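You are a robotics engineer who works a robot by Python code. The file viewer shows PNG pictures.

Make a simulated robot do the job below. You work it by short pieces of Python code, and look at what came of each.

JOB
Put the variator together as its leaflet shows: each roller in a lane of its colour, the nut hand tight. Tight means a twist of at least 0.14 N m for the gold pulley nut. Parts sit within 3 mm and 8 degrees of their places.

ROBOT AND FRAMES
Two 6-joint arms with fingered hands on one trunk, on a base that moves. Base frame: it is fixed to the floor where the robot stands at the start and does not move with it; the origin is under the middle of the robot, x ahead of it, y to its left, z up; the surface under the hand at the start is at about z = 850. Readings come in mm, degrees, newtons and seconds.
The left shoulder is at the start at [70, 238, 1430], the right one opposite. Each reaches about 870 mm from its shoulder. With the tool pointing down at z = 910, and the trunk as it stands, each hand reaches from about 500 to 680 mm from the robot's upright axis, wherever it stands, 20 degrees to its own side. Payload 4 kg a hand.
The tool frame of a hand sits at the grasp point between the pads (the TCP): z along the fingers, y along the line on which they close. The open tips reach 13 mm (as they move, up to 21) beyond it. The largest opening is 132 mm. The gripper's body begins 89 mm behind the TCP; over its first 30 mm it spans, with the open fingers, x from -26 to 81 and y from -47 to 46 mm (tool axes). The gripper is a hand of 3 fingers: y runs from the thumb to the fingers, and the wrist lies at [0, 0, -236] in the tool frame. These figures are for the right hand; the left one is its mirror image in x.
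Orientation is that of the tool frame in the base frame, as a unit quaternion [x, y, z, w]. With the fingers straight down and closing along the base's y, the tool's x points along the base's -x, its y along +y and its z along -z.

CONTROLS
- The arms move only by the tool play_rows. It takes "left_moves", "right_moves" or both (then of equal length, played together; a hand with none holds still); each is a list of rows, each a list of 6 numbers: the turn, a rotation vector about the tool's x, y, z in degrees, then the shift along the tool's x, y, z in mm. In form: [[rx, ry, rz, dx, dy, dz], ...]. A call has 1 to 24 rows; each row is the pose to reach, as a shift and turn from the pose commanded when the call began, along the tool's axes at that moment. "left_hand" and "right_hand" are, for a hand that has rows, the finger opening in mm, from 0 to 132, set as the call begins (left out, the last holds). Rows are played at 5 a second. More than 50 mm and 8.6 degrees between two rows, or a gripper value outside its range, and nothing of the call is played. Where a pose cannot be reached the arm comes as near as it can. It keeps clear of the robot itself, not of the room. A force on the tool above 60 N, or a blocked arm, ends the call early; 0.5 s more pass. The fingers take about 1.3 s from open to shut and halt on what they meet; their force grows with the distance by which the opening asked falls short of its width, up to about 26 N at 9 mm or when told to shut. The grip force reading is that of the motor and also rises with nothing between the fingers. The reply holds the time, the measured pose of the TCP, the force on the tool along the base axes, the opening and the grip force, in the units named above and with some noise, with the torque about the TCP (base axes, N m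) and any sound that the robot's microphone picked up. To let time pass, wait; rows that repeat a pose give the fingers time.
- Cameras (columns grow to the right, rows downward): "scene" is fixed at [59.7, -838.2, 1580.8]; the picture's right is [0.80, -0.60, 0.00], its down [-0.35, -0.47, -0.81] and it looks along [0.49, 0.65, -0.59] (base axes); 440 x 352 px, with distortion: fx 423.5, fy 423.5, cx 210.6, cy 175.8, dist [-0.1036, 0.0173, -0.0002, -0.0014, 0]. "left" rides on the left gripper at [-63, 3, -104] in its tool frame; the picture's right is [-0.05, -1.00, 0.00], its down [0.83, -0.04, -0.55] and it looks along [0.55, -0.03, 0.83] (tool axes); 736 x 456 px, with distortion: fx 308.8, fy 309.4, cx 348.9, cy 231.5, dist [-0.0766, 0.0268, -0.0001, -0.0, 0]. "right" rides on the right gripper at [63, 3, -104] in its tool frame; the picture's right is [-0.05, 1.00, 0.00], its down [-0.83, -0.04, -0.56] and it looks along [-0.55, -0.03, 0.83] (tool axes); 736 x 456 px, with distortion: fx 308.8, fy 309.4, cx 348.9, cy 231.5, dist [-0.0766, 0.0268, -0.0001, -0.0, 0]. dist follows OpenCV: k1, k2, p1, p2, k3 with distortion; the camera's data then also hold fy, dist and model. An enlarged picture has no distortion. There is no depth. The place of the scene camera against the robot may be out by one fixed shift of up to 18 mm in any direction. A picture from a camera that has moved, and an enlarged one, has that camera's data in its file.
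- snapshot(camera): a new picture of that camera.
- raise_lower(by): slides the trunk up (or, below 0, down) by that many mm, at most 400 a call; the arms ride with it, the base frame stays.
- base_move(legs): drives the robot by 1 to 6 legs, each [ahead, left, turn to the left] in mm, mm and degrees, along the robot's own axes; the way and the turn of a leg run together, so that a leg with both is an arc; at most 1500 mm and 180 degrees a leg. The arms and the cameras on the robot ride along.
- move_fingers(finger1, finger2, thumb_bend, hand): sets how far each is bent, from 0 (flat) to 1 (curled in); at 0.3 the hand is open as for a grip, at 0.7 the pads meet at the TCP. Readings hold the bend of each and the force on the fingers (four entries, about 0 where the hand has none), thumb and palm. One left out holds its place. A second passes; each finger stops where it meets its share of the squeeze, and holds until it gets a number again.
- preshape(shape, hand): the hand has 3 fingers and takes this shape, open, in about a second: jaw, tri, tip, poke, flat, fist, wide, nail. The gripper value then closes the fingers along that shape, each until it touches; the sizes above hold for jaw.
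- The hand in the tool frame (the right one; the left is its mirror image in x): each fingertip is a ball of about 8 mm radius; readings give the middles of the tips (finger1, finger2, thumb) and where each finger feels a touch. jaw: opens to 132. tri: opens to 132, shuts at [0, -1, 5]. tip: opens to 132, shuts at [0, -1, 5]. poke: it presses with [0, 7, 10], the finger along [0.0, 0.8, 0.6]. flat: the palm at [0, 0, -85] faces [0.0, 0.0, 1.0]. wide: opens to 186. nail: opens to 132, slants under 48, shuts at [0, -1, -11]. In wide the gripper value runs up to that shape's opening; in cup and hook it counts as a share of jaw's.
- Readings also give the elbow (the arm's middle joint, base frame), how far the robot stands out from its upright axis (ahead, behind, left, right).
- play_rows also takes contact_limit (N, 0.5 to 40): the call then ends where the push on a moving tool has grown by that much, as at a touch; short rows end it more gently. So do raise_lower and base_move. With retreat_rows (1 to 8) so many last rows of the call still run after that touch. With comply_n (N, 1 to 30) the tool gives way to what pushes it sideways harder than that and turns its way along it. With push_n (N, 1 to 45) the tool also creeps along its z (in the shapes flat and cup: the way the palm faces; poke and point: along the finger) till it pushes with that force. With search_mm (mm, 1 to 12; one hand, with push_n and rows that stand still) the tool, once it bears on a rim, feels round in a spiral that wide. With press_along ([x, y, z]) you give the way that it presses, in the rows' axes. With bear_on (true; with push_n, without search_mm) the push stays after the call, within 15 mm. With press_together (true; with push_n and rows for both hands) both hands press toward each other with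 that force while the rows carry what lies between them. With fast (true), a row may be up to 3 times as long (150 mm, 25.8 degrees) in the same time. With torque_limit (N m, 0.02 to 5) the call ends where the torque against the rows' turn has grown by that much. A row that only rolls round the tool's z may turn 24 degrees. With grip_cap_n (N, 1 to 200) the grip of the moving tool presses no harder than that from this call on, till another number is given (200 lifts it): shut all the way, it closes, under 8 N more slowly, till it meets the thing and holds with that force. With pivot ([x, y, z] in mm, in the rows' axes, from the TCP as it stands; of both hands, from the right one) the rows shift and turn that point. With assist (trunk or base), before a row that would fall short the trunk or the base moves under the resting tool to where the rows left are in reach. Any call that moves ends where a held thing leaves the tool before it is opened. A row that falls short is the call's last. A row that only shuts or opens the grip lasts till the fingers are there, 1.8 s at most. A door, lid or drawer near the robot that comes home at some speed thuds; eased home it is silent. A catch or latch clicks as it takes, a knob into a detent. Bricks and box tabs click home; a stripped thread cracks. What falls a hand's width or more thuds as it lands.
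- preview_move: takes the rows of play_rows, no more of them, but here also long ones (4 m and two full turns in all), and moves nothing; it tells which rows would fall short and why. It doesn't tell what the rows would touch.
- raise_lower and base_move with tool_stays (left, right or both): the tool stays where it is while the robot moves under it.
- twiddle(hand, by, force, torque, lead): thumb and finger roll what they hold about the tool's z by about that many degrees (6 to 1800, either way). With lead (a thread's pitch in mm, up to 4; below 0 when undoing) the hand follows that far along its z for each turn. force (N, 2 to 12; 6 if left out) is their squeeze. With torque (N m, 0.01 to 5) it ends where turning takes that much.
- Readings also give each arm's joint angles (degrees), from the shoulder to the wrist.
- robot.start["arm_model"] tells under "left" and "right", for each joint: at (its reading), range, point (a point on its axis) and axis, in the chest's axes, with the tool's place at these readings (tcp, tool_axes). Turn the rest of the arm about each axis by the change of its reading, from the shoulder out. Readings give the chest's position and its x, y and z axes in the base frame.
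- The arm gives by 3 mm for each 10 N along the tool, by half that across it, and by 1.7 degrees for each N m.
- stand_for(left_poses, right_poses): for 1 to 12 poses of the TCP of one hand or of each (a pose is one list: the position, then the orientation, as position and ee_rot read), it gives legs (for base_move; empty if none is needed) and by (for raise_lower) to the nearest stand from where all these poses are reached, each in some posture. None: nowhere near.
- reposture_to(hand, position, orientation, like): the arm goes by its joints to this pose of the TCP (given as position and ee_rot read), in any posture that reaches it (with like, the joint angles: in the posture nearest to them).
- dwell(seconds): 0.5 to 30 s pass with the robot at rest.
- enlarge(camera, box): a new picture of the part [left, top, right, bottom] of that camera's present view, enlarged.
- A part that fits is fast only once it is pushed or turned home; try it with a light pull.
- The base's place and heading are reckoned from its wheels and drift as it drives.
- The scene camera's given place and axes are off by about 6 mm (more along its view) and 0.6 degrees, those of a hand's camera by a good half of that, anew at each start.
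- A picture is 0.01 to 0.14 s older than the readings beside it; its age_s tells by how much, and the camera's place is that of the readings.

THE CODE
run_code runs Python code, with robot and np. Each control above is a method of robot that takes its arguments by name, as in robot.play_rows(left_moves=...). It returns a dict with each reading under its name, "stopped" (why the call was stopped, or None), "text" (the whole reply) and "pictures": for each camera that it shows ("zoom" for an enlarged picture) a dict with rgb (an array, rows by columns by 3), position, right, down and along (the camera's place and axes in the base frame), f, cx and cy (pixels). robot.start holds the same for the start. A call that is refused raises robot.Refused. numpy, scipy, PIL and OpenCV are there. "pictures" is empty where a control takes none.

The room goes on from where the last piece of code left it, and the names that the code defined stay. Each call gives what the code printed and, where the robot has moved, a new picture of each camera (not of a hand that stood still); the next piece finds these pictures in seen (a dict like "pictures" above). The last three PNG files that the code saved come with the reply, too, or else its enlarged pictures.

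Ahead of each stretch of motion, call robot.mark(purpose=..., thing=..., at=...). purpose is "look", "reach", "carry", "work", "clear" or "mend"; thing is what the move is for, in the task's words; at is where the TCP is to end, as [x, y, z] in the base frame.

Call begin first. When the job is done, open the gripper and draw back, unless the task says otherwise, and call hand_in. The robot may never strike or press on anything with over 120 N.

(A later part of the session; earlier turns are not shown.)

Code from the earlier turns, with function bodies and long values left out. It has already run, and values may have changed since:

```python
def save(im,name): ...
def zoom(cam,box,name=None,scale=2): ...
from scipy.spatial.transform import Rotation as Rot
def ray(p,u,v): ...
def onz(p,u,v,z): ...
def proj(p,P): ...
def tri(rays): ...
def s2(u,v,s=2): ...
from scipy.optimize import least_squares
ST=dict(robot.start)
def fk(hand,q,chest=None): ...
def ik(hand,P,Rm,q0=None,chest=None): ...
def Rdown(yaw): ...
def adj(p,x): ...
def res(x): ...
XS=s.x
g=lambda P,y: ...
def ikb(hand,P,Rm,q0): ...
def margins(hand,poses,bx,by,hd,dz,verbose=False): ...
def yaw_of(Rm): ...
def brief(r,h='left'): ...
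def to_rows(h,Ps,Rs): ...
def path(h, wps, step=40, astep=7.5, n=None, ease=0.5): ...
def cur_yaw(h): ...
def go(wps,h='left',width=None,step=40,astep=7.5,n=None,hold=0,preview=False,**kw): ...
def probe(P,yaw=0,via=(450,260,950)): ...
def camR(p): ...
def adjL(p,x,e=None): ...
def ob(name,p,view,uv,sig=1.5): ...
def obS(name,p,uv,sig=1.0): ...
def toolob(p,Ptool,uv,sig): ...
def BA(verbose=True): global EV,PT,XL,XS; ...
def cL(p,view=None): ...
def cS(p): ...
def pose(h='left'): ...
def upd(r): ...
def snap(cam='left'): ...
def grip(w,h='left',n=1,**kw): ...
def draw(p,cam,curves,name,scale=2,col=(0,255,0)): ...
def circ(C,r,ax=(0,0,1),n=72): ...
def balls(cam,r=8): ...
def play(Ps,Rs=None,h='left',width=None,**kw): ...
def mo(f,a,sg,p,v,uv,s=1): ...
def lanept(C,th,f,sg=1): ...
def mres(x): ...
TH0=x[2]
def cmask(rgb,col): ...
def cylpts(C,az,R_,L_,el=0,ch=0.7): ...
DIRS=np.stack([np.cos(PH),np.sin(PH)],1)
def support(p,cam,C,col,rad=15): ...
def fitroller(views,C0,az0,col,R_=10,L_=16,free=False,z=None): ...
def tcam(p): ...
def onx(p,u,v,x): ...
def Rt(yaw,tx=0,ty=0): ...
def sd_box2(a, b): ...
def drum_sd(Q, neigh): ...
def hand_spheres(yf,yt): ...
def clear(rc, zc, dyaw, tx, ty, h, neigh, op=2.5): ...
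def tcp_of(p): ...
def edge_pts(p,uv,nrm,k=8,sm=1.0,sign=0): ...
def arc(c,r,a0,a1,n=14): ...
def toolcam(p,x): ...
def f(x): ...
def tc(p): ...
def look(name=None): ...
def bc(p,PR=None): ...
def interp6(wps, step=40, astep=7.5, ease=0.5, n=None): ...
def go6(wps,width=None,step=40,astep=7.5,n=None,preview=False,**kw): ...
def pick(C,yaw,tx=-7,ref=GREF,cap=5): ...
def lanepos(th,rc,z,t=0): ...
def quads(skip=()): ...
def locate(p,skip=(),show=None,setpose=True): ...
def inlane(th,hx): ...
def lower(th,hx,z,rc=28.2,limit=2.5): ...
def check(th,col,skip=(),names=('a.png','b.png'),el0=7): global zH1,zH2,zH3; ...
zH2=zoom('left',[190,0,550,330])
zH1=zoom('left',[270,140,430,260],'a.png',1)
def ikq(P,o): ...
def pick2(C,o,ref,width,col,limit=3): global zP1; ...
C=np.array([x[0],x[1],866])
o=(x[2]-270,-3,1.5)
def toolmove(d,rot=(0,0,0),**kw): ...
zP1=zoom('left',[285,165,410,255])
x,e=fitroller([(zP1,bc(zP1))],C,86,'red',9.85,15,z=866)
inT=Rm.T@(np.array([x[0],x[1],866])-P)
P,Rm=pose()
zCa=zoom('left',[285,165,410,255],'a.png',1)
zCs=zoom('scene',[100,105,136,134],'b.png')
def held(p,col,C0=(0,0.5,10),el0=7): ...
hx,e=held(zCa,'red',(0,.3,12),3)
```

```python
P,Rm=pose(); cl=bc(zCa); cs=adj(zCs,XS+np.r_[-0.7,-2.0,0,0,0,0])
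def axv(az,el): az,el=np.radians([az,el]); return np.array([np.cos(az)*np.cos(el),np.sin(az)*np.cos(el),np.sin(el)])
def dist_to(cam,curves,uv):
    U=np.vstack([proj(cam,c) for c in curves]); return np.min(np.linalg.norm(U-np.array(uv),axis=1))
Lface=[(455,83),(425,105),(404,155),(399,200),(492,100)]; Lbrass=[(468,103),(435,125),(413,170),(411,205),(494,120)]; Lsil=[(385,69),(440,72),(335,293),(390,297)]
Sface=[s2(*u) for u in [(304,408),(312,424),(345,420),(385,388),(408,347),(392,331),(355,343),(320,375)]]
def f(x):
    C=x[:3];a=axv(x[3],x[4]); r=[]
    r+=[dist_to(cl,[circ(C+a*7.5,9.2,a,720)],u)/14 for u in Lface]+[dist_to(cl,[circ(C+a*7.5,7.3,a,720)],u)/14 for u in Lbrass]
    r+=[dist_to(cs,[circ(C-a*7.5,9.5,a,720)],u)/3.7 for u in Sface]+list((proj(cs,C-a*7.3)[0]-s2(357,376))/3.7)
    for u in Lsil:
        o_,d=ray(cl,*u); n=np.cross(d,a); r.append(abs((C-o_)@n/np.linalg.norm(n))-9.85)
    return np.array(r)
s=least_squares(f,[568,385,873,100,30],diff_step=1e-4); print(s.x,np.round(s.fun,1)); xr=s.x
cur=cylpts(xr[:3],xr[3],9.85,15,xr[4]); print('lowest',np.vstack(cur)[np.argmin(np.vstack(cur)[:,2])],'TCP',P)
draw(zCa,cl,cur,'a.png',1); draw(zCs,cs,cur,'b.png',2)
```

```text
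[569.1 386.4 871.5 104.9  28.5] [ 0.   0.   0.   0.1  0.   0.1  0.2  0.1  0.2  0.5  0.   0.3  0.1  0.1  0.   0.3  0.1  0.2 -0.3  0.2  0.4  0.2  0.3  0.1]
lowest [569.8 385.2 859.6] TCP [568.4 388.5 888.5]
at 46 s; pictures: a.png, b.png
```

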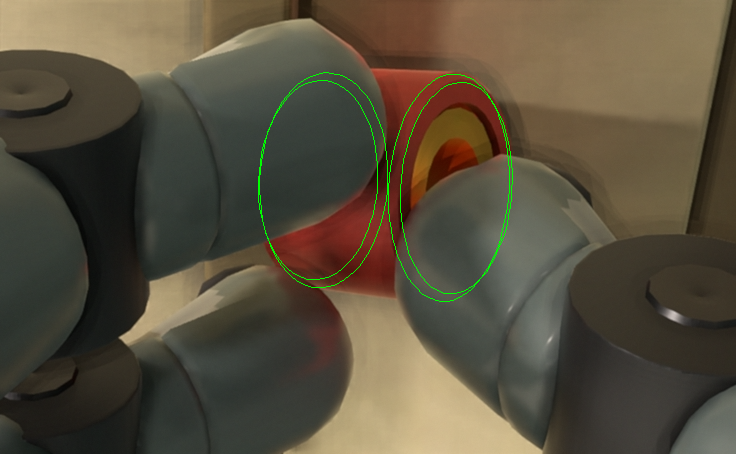

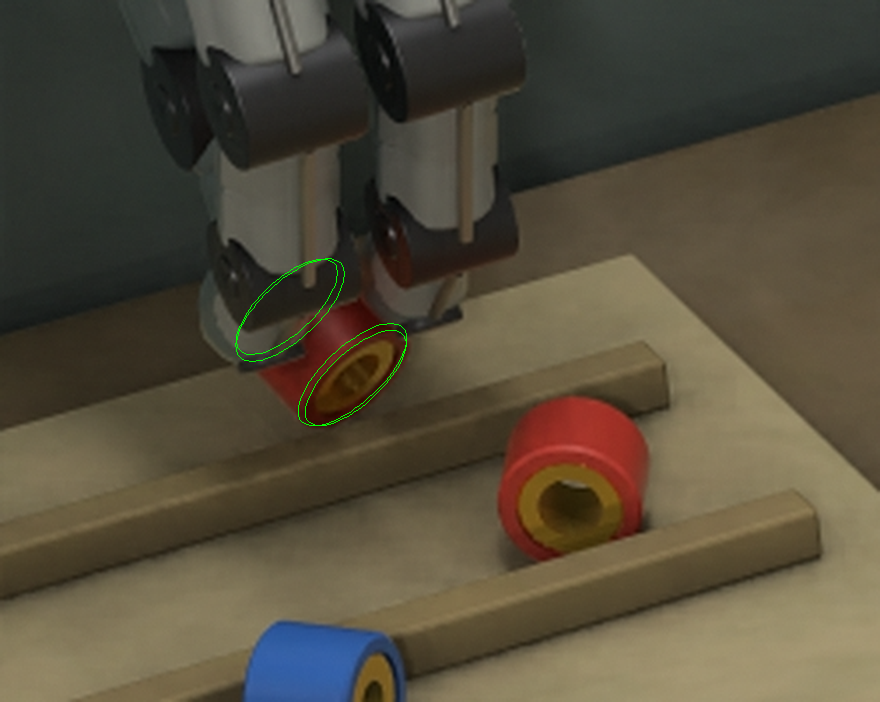

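```python
y0=cur_yaw('left'); o=(y0,-0.8,3)
T=P+[-2,14,-5.8]
robot.mark(purpose="mend",thing="red roller",at=T.tolist())
print(ikq(T,o))
r=play([P+[-0.5,5,0],P+[-1,10,-1.5],P+[-1,10.5,-5],P+[-2,14,-5.8]],[Rt(y0,-2,2),Rt(*o),Rt(*o),Rt(*o)],contact_limit=6)
print(ST['left_finger forces'],ST.get('left_touch'))
look(); zCa=zoom('left',[285,165,410,255],'a.png',1); zCs=zoom('scene',[100,105,136,134],'b.png')
```

```text
(array([  17.2,   46.6,    0. ,   34.2,   51.1,  -65.8, -123.9]), np.float64(0.0), array([ 316.5,  248.1, 1255.7]), array([ 554.2,  406.5, 1118.7]))
t 47.8 stop None P [566.6 402.1 884.5] yaw 176.1 z [0.053, -0.02, -0.998] F [-0.1, -0.5, 4.1] T [-0.01, 0.03, -0.01] w 5.7 gf 4.4 q [15.7, 47.1, 0.0, 36.2, 51.9, -66.1, -123.1]
  > left joints allow a turn about the tool's z of: [50.0, -290.0]
[1.9, 3.9, 0.1, 0.1, 2.0, 0.0] [[-7.1, 7.6, 12.8], [6.9, 9.9, 12.3], [2.4, -2.3, 6.7]]
at 48 s; pictures: scene, left, a.png, b.png
```

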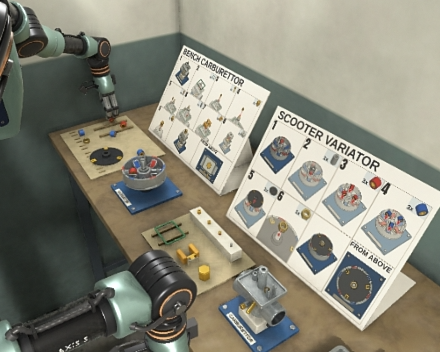

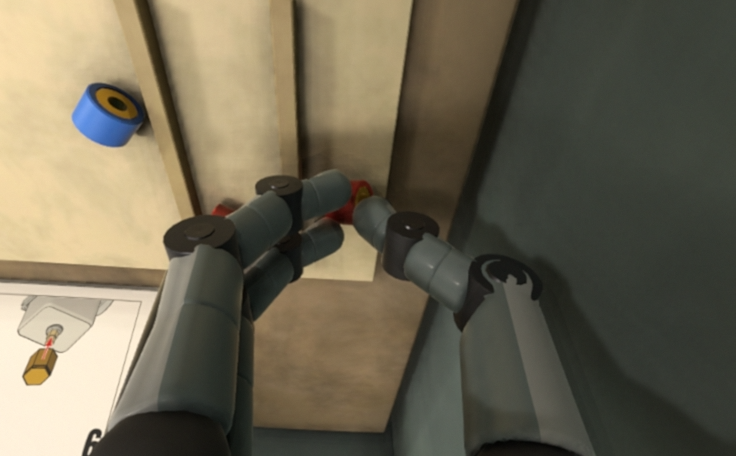

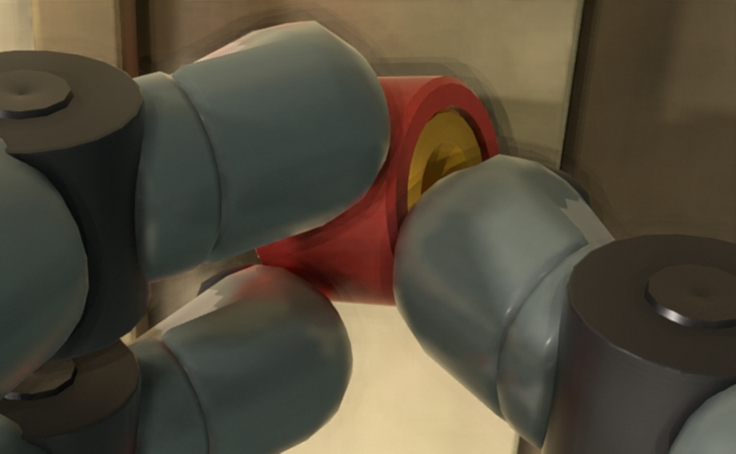

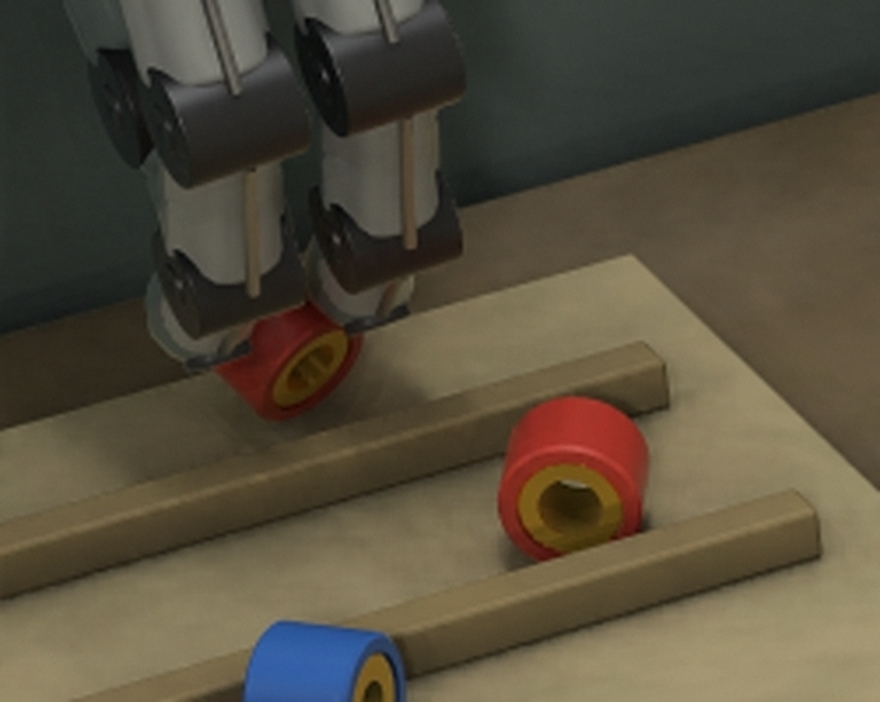

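```python
P,Rm=pose(); r=play([P+[0,0.8,1.4]]); print(ST['left_finger forces'],ST.get('left_touch'))
r=grip(26)
look(); zCa=zoom('left',[285,155,410,245],'a.png',1); zCs=zoom('scene',[100,105,136,134],'b.png')
x,e=fitroller([(zCa,bc(zCa))],[566,403,866],100,'red',9.85,15,z=866); print(x,e,pose()[0])
```

```text
t 48.4 stop None P [565.1 404.2 884.3] yaw 176.1 z [0.053, -0.02, -0.998] F [0.1, -0.2, 0.1] T [-0.02, 0.01, -0.04] w 5.0 gf 4.9 q [15.6, 47.2, 0.0, 36.4, 52.0, -66.2, -123.0]
  > left joints allow a turn about the tool's z of: [50.0, -290.0]
[0.5, 3.2, 0.0, 0.1, 2.9, 0.1] [[-7.7, 7.2, 13.0], [7.3, 10.1, 14.0], [1.3, -2.3, 6.9]]
t 49.6 stop None P [565.6 403.9 884.1] yaw 176.1 z [0.053, -0.02, -0.998] F [-0.3, -0.3, 0.0] T [0.0, -0.01, 0.0] w 25.2 gf 0.0 q [15.8, 47.1, 0.0, 36.1, 51.8, -66.1, -123.1]
  > left joints allow a turn about the tool's z of: [50.0, -290.0]
[[-12.2, 20.7, 5.1], [12.0, 21.3, 5.7], [0.4, -21.2, 3.8]] [0.0, 0.0, 0.0, 0.0, 0.1, 0.0] None
[565.  406.9 104.7 866.    9.8  15. ] 0.1547088972652522 [566.  404.  883.3]
at 50 s; pictures: scene, left, a.png, b.png
```

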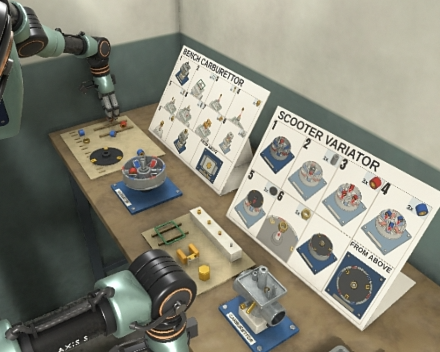

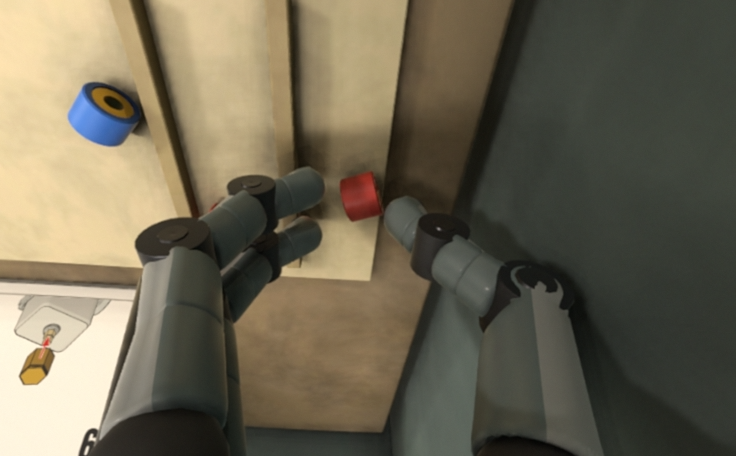

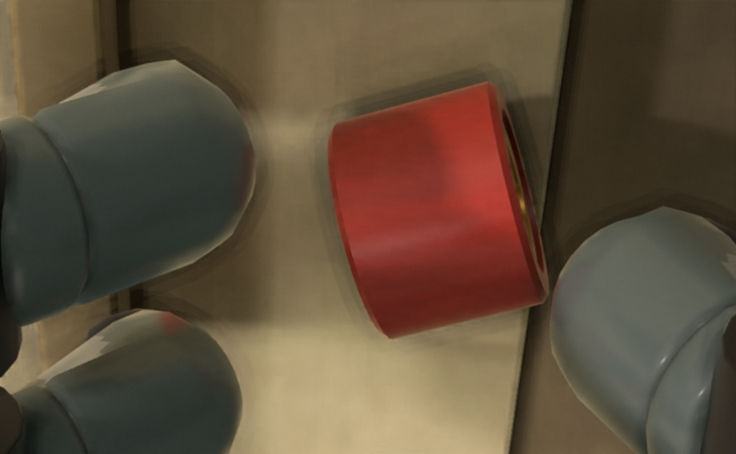

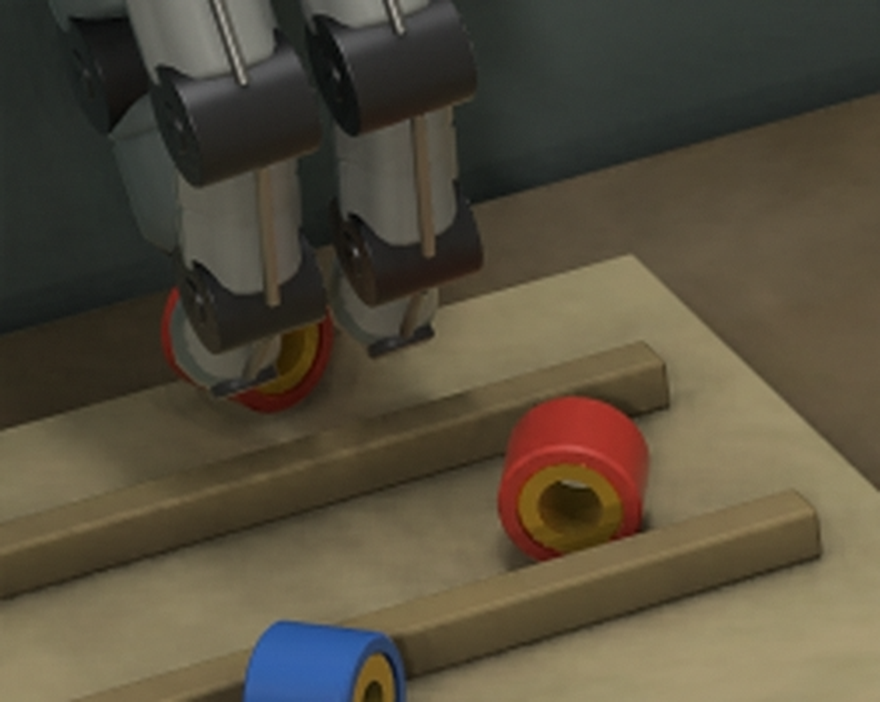

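```python
C=np.array([x[0],x[1],866]); o=(x[2]-270,-1,3)
robot.mark(purpose="mend",thing="red roller",at=(C+[0,0,9]).tolist())
T=C-Rt(*o)@[0,1.0,9.0]; print(ikq(T,o))
r=go6([(T+[0,0,6],o),(T,o)],step=5,astep=7,contact_limit=3)
def intool(C,az,col,name='a.png'):
    global zP1
    look(); zP1=zoom('left',[285,165,410,255],name,1)
    x,e=fitroller([(zP1,bc(zP1))],C,az,col,9.85,15,z=866); P,Rm=pose(); inT=Rm.T@(np.array([x[0],x[1],866])-P); print(x,round(e,2),'in tool',inT,ST.get('left_touch')); return inT
inT=intool(C,104,'red')
if abs(inT[0])<1.6 and abs(inT[1]-1)<2.5 and inT[2]<10:
    r=grip(0,grip_cap_n=5)
    look(); zCa=zoom('left',[285,165,410,255],'b.png',1); print(held(zCa,'red',(0,.3,9),1))
```

```text
(array([  19. ,   45.8,    0. ,   30.5,   49.8,  -63.7, -107.3]), np.float64(0.0), array([ 322.5,  244.4, 1256. ]), array([ 551.2,  408.7, 1110.9]))
t 50.9 stop None P [566.2 407.8 876.4] yaw -165.3 z [0.053, -0.005, -0.999] F [-0.7, 0.0, -0.2] T [-0.01, 0.03, 0.02] w 26.0 gf 0.1 q [17.3, 46.3, 0.0, 32.9, 50.6, -64.3, -106.2]
  > left joints allow a turn about the tool's z of: [60.0, -270.0]
[567.2 407.1 106.3 866.    9.8  15. ] 0.07 in tool [0.9 0.  9.8] None
t 52.4 stop None P [565.9 408.1 876.3] yaw -165.6 z [0.055, -0.005, -0.998] F [-0.2, 0.5, 0.3] T [-0.04, 0.01, -0.02] w 9.8 gf 5.2 q [17.4, 46.2, 0.0, 32.8, 50.6, -64.2, -106.3]
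  > left joints allow a turn about the tool's z of: [60.0, -270.0]
[[-12.5, 13.5, 5.0], [11.8, 13.1, 6.5], [0.1, -12.9, 4.5]] [1.7, 3.4, 0.0, 0.0, 5.3, 0.1] [[-7.6, 9.2, 7.7], [9.7, 8.6, 6.6], [0.9, -7.1, 3.2]]
(array([ 0.4,  1.3,  8.3, 86.3,  2.3]), 0.05538460037073878)
at 52 s; pictures: scene, left, a.png, b.png
```

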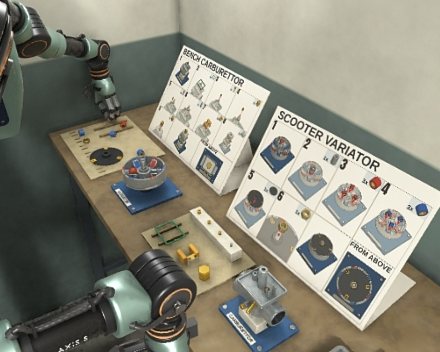

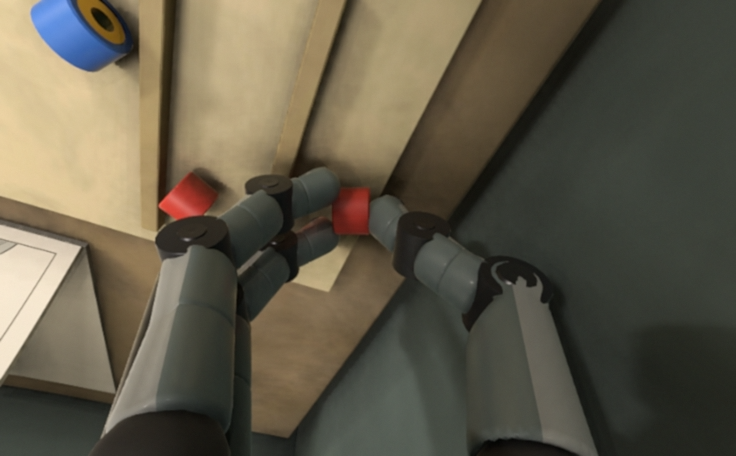

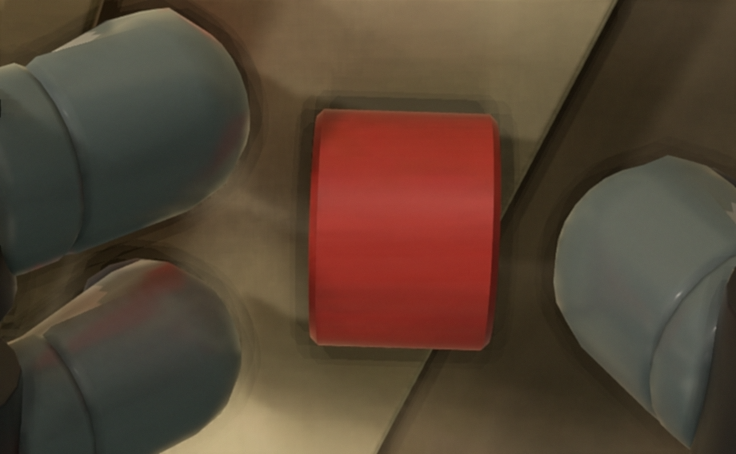

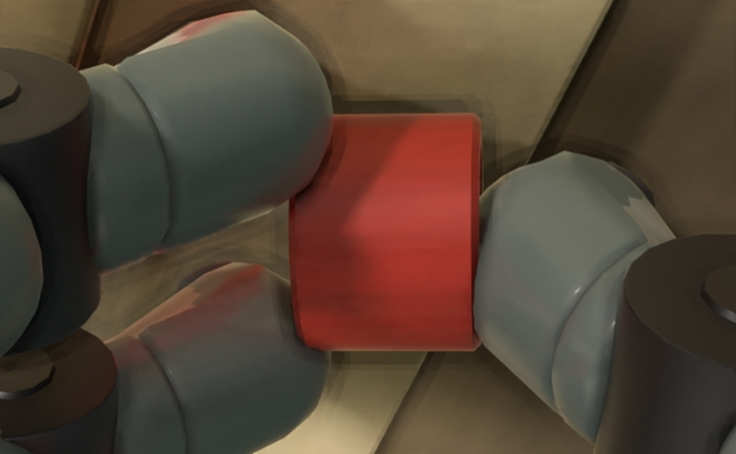

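```python
robot.mark(purpose="carry",thing="red roller",at=(lanepos(TH0,28.2,935)).tolist())
P,Rm=pose(); r=play([P+[0,-1,4],P+[0,-3,10]]); print(ST['left_finger forces'],ST.get('left_touch'),ST['left_fingertips'])
look(); zCa=zoom('left',[285,165,410,255]); zCs=zoom('scene',[100,105,136,134],'b.png')
hx,e=held(zCa,'red',(0,.3,9.5),1); print(hx,e); draw(zCa,tc(zCa),cylpts(hx[:3],hx[3],9.85,15,hx[4]),'a.png',1)
```

```text
t 53.2 stop None P [564.7 404.4 884.6] yaw -165.4 z [0.055, -0.005, -0.998] F [-0.2, 0.6, -0.2] T [-0.05, 0.01, 0.0] w 10.2 gf 4.6 q [14.1, 47.4, 0.0, 38.4, 51.9, -65.9, -103.1]
  > left joints allow a turn about the tool's z of: [70.0, -270.0]
[1.8, 3.4, 0.0, 0.0, 5.3, 0.0] [[-7.4, 10.2, 7.3], [9.4, 8.3, 5.5], [1.3, -6.8, 3.7]] [[-12.5, 13.5, 5.0], [11.8, 13.1, 6.5], [0.1, -12.9, 4.5]]
[ 0.3  1.3  8.3 86.3  2.2] 0.061931780459095837
at 53 s; pictures: scene, left, b.png, a.png
```

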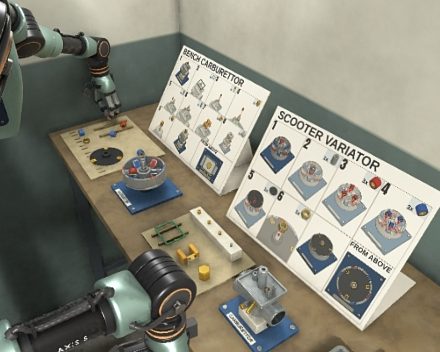

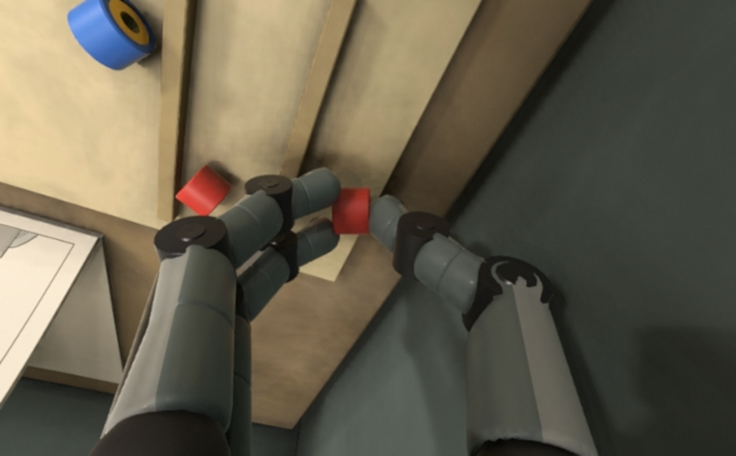

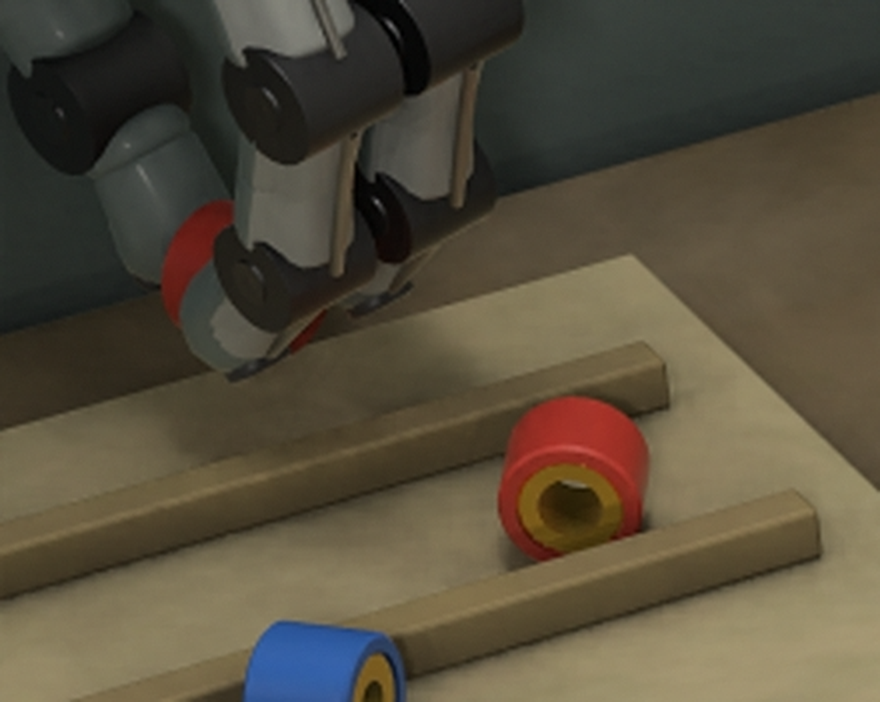

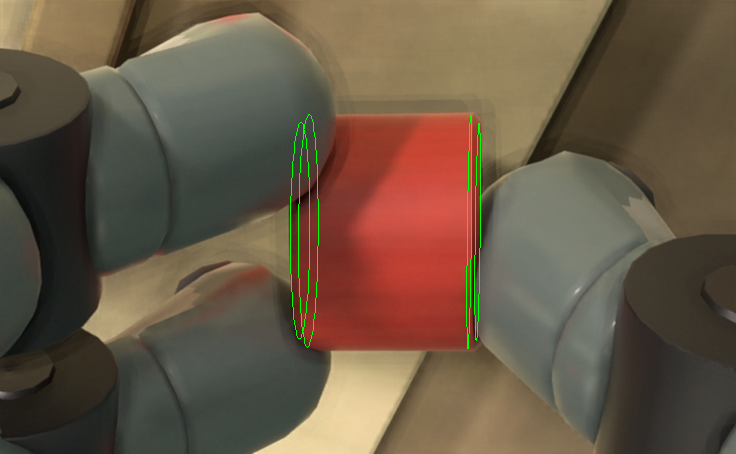

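```python
def hand_spheres(yf,yt):
    S_=[]
    for x in (-12,12):
        for s in np.linspace(0,1,8): S_.append((x,yf+13*s,5.2-21*s,7.7+0.8*s))
        for dx in (-3.7,0,3.7): S_.append((x+dx,yf+2.5,12.6,1.3))
    for s in np.linspace(0,1,8): S_.append((0,-yt-10*s,4-24.5*s,8.6+0.9*s))
    for dx in (-4,0,4): S_.append((dx,-yt-3,12.6,1.3))
    return np.array(S_)
def clear2(hx,rc,zc,dyaw,tx,ty,neigh):
    Rm=Rt(-180+dyaw,tx,ty); out={}
    for yf,yt in ((13.2,13.2),(15.8,17.2)):
        S_=hand_spheres(yf,yt); Q=(S_[:,:3]-hx[:3])@Rm.T+[rc,0,zc]
        for k,v in drum_sd(Q,neigh).items(): out[k]=min(out.get(k,99),float((v-S_[:,3]).min()))
    out['rollhub']=np.hypot(rc-18,max(zc-922,0))-9.85+0.5
    return out
def plan_place(hx,neigh,tymax=10):
    best=None
    for ty in np.arange(0,tymax+.1,2):
        for rc in (27.6,28.2,28.8,29.4):
            for dy in (0,1.5,3):
                dyaw=dy+(hx[3]-90); tx=-hx[4]-2
                for zc in np.arange(921,934,.5):
                    c=clear2(hx,rc,zc,dyaw,tx,ty,neigh)
                    if min(c.values())>0.35:
                        cost=zc+0.08*ty+0.25*dy
                        if best is None or cost<best[0]: best=(cost,rc,zc,dyaw,tx,ty,{k:round(float(v),1) for k,v in c.items()})
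                        break
    return best
print(clear2(np.array([.5,.3,9.4]),28.5,925.4,1.8,-7,0,0))
hx[2]=8.8; hx[0]=0.5; b=plan_place(hx,0); print(b)
```

```text
{'hub': 1.8968576633300964, 'sleeve': 2.1808866432056666, 'shaft': 7.023234409227725, 'rim': 1.8560196537264835, 'rib': -0.03635944717997397, 'wall': 5.950411391538063, 'rollhub': np.float64(1.6867567699936128)}
(np.float64(928.57), 27.6, np.float64(927.5), np.float64(-0.6798323275659897), np.float64(-4.151987526055621), np.float64(4.0), {'hub': 0.5, 'sleeve': 0.4, 'shaft': 5.0, 'rim': 3.8, 'rib': 0.7, 'wall': 8.1, 'rollhub': 1.7})
at 53 s; pictures: none, as the robot has not moved
```

```python
th=TH0; _,rc,zc,dyaw,tx,ty,_=b; o=(th-180+dyaw,tx,ty); P,Rm=pose()
T=lanepos(th,rc+0.5,944)-Rt(*o)@hx[:3]
wp=[((558,375,905),(-165,-1,3)),((528,200,950),(-160,-2,3.5)),((501,45,966),o),(T+[0.8,4,7],o),(T,o)]
if go6(wp,preview=True,step=34):
    r=go6(wp,step=34)
    hx0=hx.copy()
def check(th,col,hx,skip=(),names=('a.png','b.png')):
    global zH1,zH2,zH3
    look(); zH1=zoom('left',[285,165,410,255]); zH2=zoom('left',[190,0,550,330]); zH3=zoom('scene',[112,140,172,185],names[1])
    locate(zH2,skip); h2,e=held(zH1,col,hx[:3],hx[4]); print('held now',h2,round(e,2),ST.get('left_touch')); inlane(th,hx)
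    z=zoom('left',[240,130,470,290]); c=bc(z); P,Rm=pose()
    walls=[np.array([lanepos(th,18,915,s*9.2),lanepos(th,45,915,s*9.2)]) for s in(-1,1)]
    draw(z,c,walls+[q@Rm.T+P for q in cylpts(hx[:3],hx[3],9.85,15,hx[4])[2:]],names[0])
    return h2,e
check(th,'red',hx)
```

```text
14 every row is in reach
t 57.2 stop None P [496.6   8.8 952.7] yaw -154.5 z [0.094, -0.036, -0.995] F [0.1, 0.0, 1.0] T [0.0, -0.02, 0.01] w 10.3 gf 4.3 q [-9.1, 9.6, 0.0, 113.5, 10.4, -98.2, -48.9]
  > left joints allow a turn about the tool's z of: [120.0, -220.0]
locate n 194 med mm 0.163 corr [-0.21, 0.26, -1.26, 0.48, -0.01, 0.14]
held now [ 0.5  1.2  8.4 85.1  3. ] 0.1 [[-7.7, 8.2, 7.0], [9.9, 7.5, 5.8], [1.2, -6.5, 4.1]]
roller r 31.9 t 0.6 z 943.0 daz 3.7 el 1.9
at 57 s; pictures: scene, left, b.png, a.png
```

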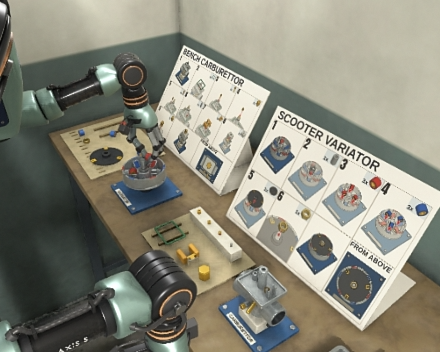

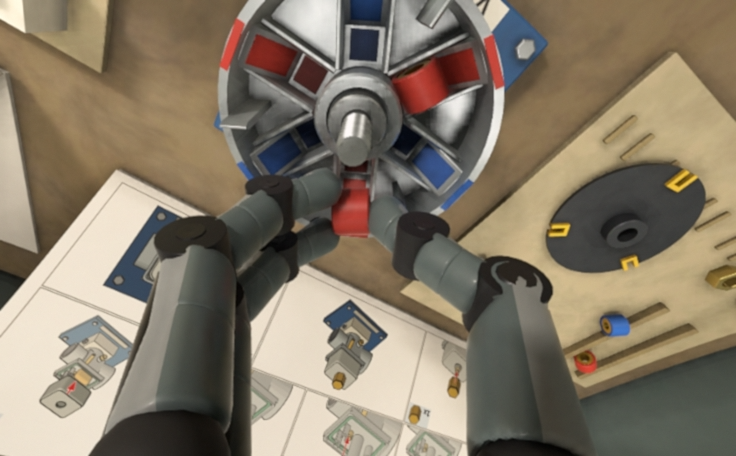

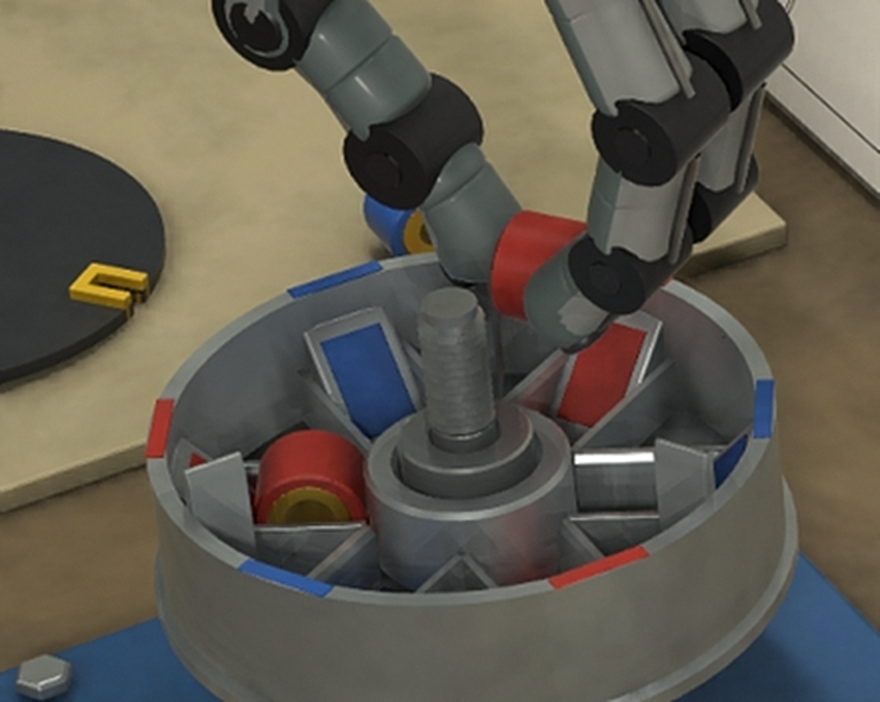

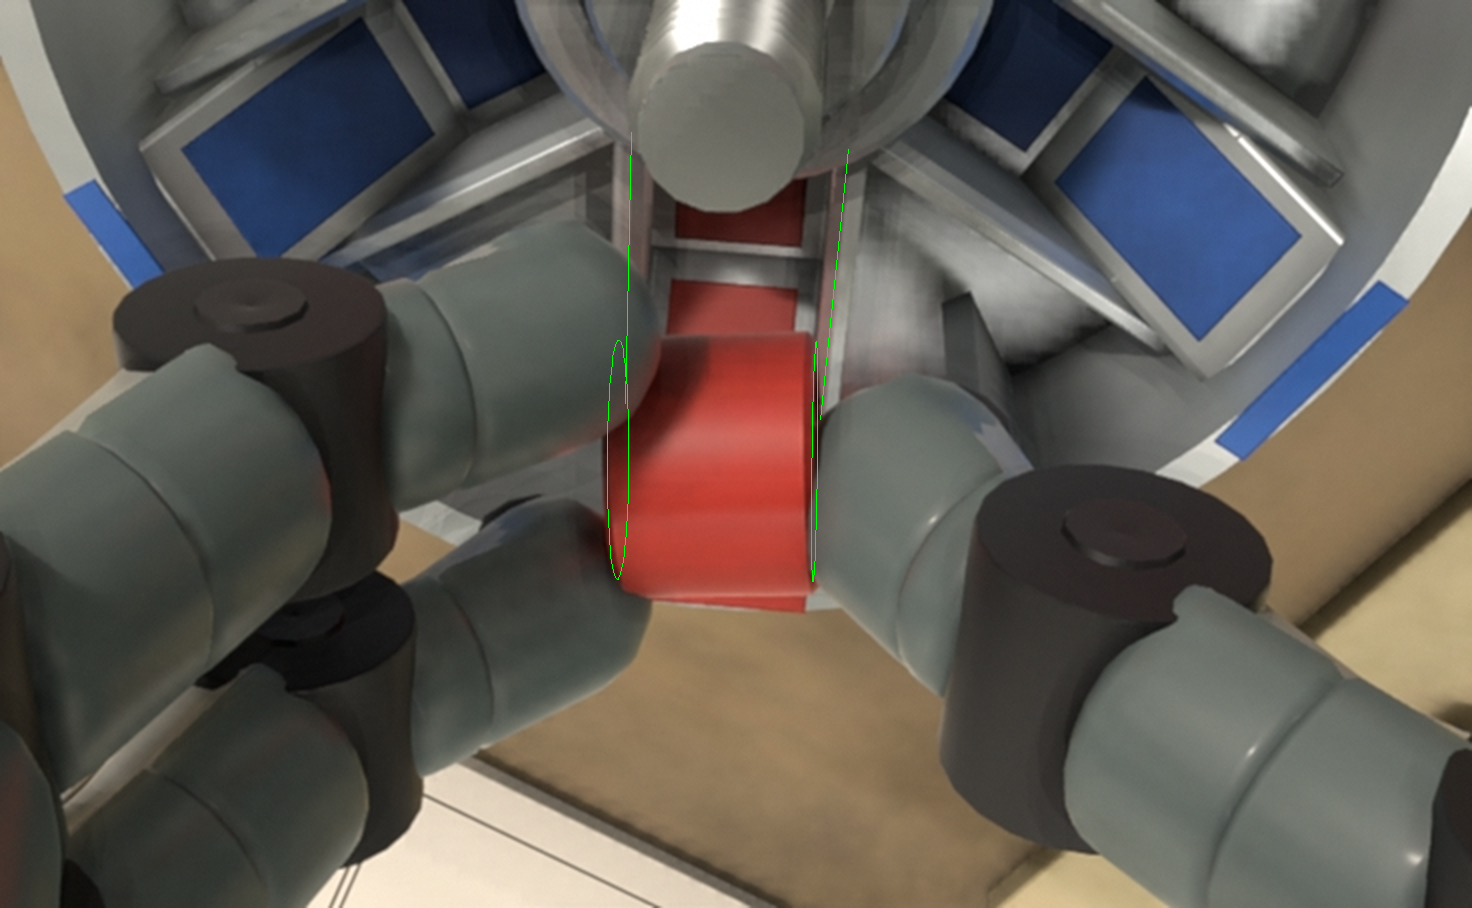

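```python
def lower(th,hx,z,rc=28.2,limit=3,dyaw=0):
    P,Rm=pose(); C=P+Rm@hx[:3]; D=lanepos(th,rc,z)-C
    R2=Rot.from_euler('z',dyaw,degrees=True).as_matrix()@Rm
    Ps=[C+D*w-R2@hx[:3] for w in ([.8,.8,.15],[1,1,.45],[1,1,.8],[1,1,1])]
    return play(Ps,[R2]*4,contact_limit=limit)
r=lower(th,hx,926.0,27.8,dyaw=-1)
check(th,'red',hx)
```

```text
t 58.4 stop None P [493.9   5.1 937.8] yaw -155.4 z [0.096, -0.036, -0.995] F [1.3, 0.4, 1.3] T [0.0, 0.0, 0.02] w 10.4 gf 4.3 q [-10.0, 8.1, 0.0, 111.5, 8.9, -95.5, -50.8]
  > left joints allow a turn about the tool's z of: [120.0, -220.0]
locate n 190 med mm 0.201 corr [-0.81, -0.52, -1.42, 0.36, -0.04, 0.08]
held now [ 0.7  1.1  7.8 84.   5.1] 0.12 [[-9.0, 9.6, 8.2], [10.0, 7.3, 5.0], [1.2, -5.5, 3.7]]
roller r 26.9 t -1.4 z 926.9 daz 2.7 el 2.0
at 58 s; pictures: scene, left, b.png, a.png
```

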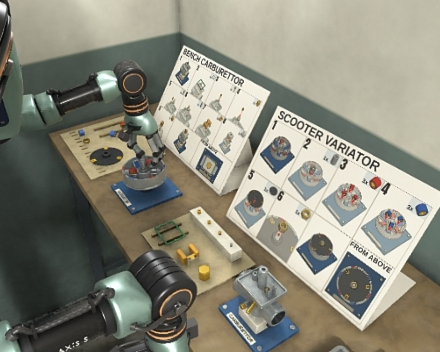

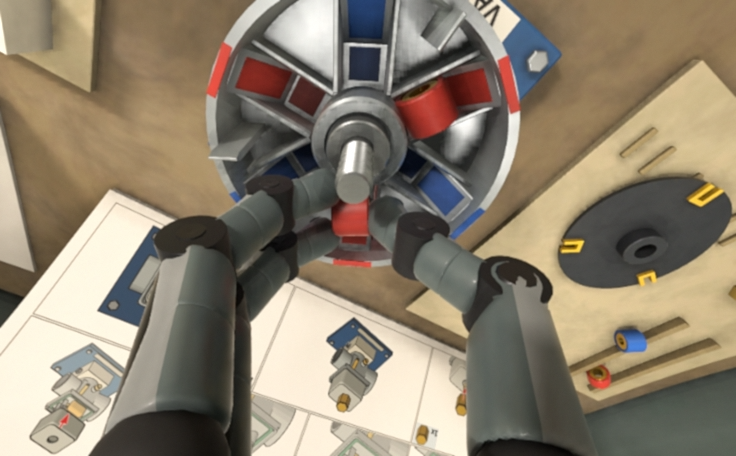

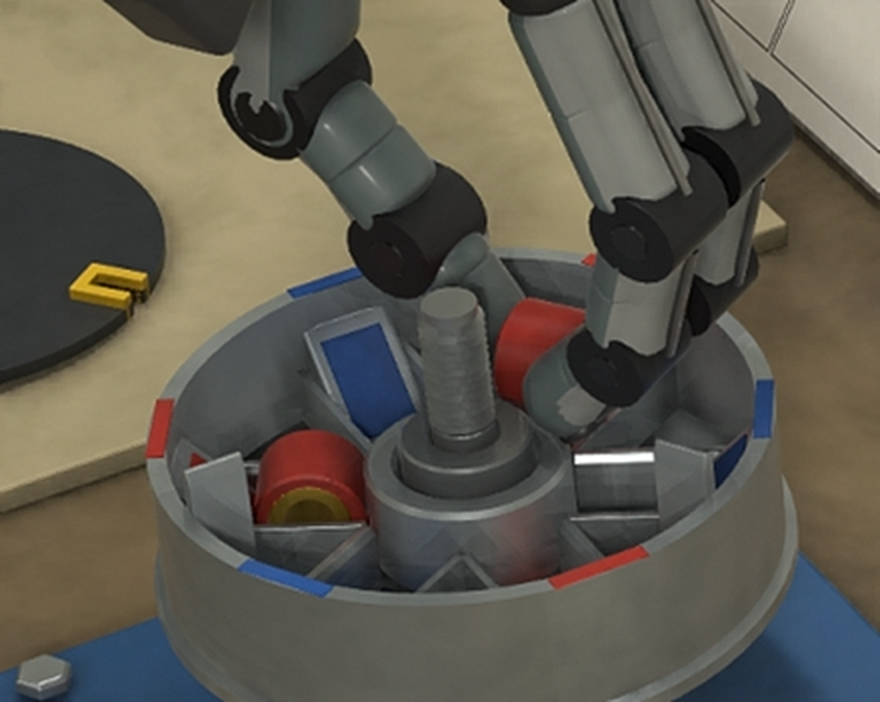

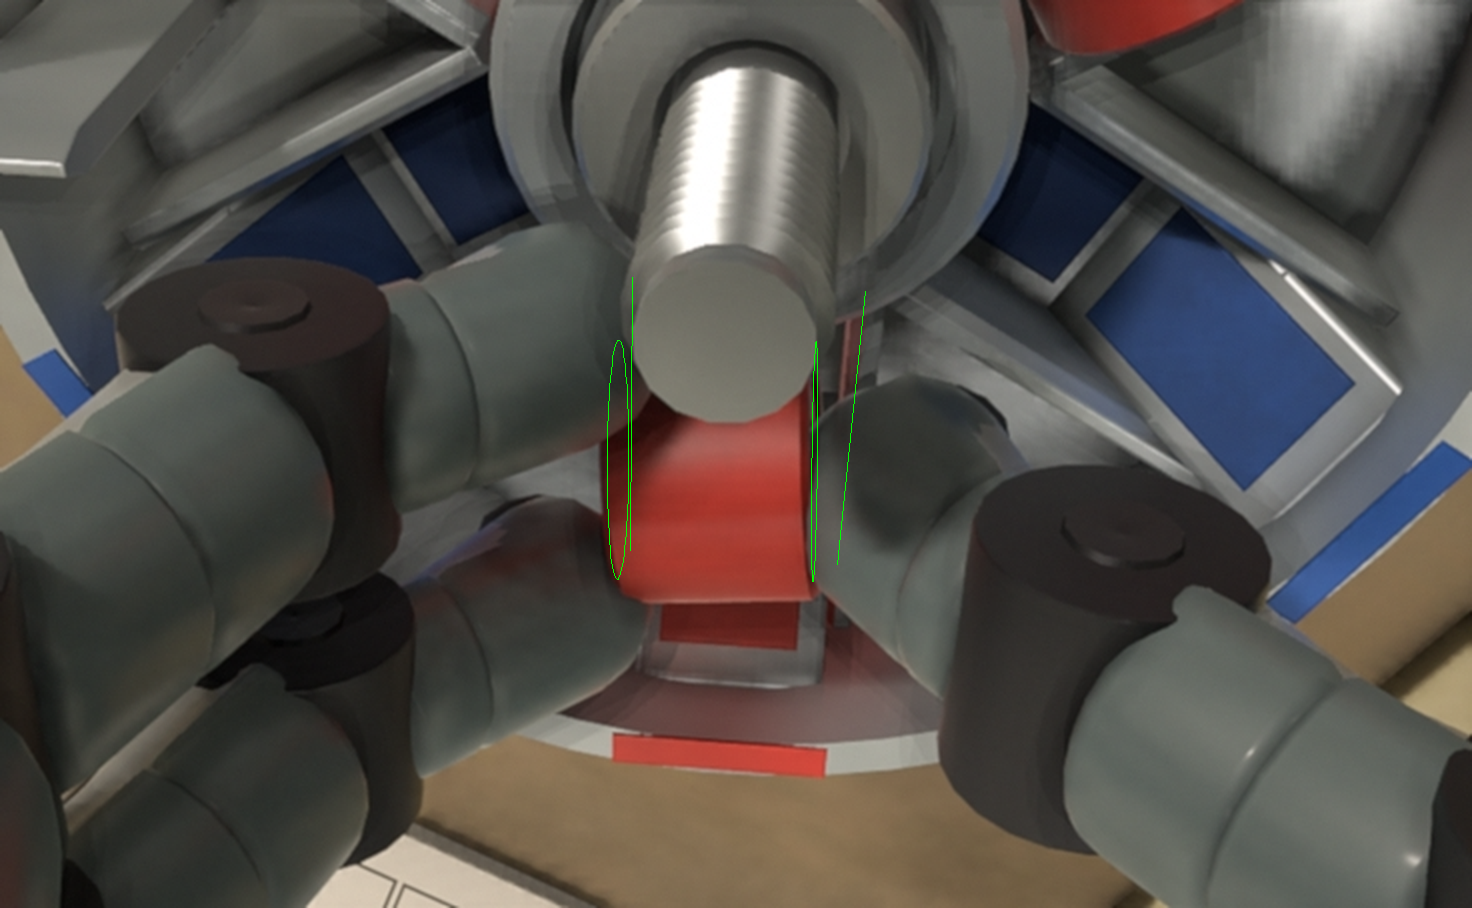

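```python
def trim(th,hx,z,rc,t=0,dyaw=0,**kw):
    P,Rm=pose(); R2=Rot.from_euler('z',dyaw,degrees=True).as_matrix()@Rm
    return play([lanepos(th,rc,z,t)-R2@hx[:3]],[R2],**kw)
r=trim(th,hx,926.7,27.9,0.0,dyaw=-1)
check(th,'red',hx)
```

```text
t 59.1 stop None P [492.5   5.3 936.7] yaw -156.4 z [0.092, -0.04, -0.995] F [0.0, 0.3, -0.1] T [0.0, 0.01, -0.01] w 10.6 gf 3.3 q [-10.1, 8.7, 0.0, 111.5, 9.6, -95.5, -51.5]
  > left joints allow a turn about the tool's z of: [120.0, -220.0]
locate n 179 med mm 0.183 corr [-0.3, 0.62, -0.67, 0.39, -0.05, 0.07]
held now [ 0.7  1.1  8.2 85.   3.1] 0.17 [[-6.8, 8.8, 6.5], [10.0, 7.2, 5.2], [1.5, -5.7, 3.9]]
roller r 27.0 t 0.6 z 926.9 daz 1.7 el 1.9
at 59 s; pictures: scene, b.png, a.png
```

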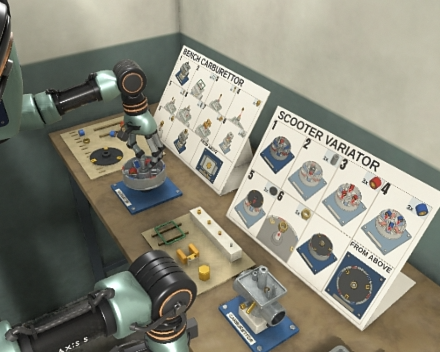

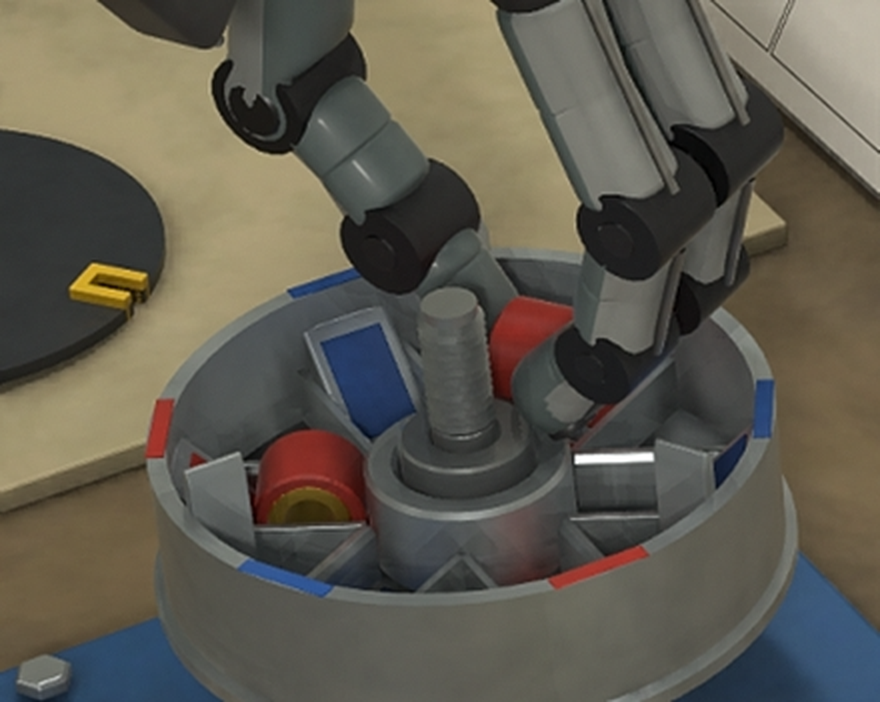

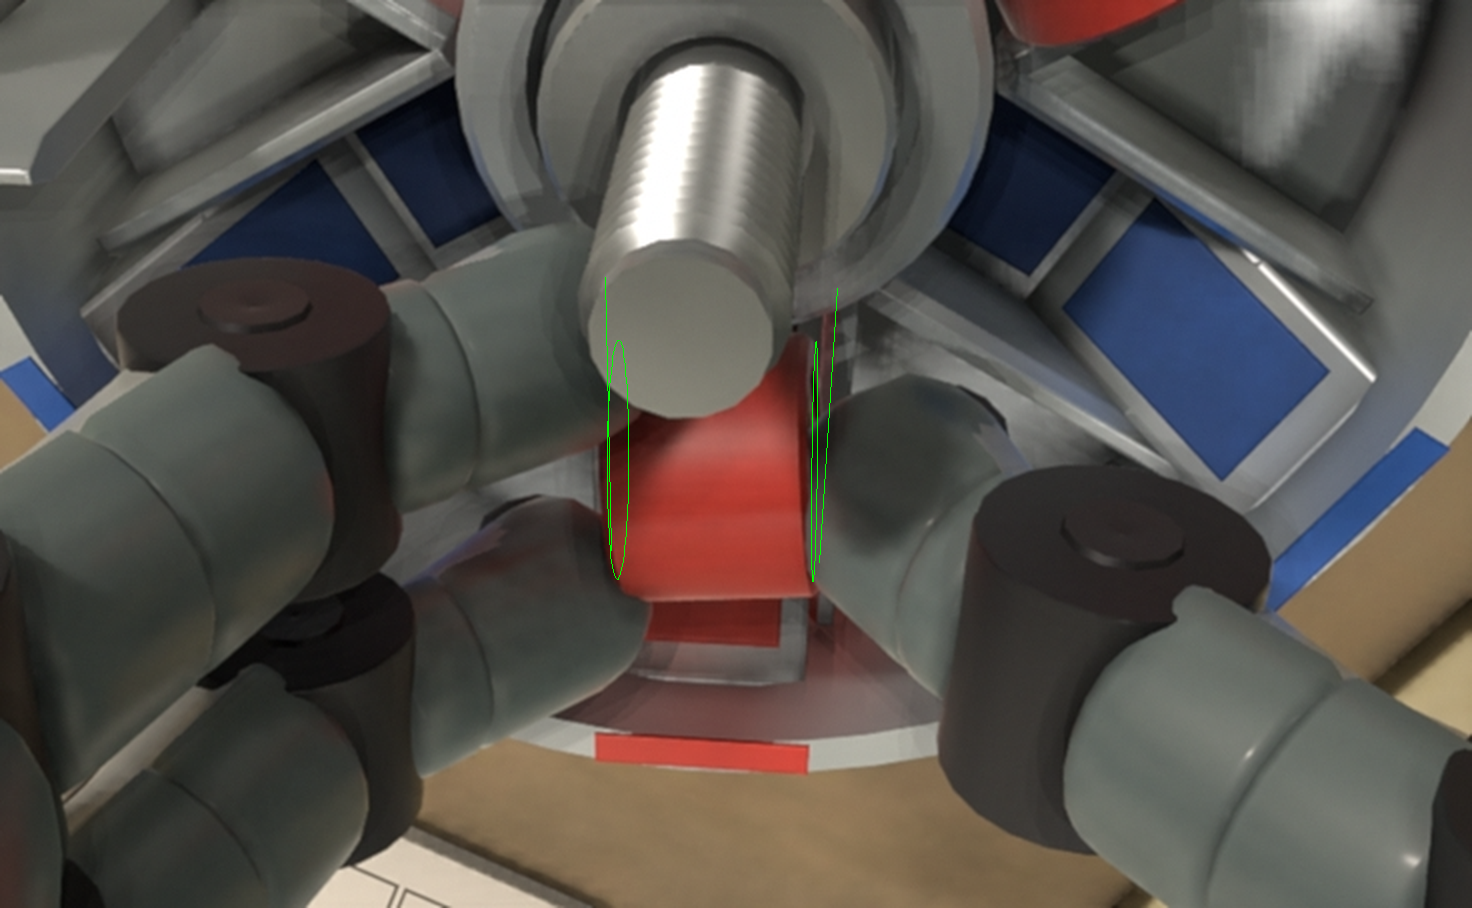

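```python
robot.mark(purpose="clear",thing="red roller",at=pose()[0].tolist())
r=grip(17)
look(); zH1=zoom('left',[270,140,430,260],'a.png',1); zz=zoom('scene',[112,140,172,185],'b.png')
```

```text
t 60.2 stop None P [493.5   6.  936.7] yaw -156.3 z [0.092, -0.038, -0.995] F [0.6, 0.0, -0.3] T [0.02, 0.01, 0.01] w 15.9 gf 0.1 q [-10.0, 8.6, 0.0, 111.4, 9.5, -95.4, -51.6]
  > left joints allow a turn about the tool's z of: [120.0, -220.0]
[[-12.9, 16.2, 3.9], [11.9, 16.8, 4.9], [-0.5, -16.2, 4.0]] [0.1, 0.1, 0.0, 0.0, 0.2, 0.0] None
at 60 s; pictures: scene, left, a.png, b.png
```

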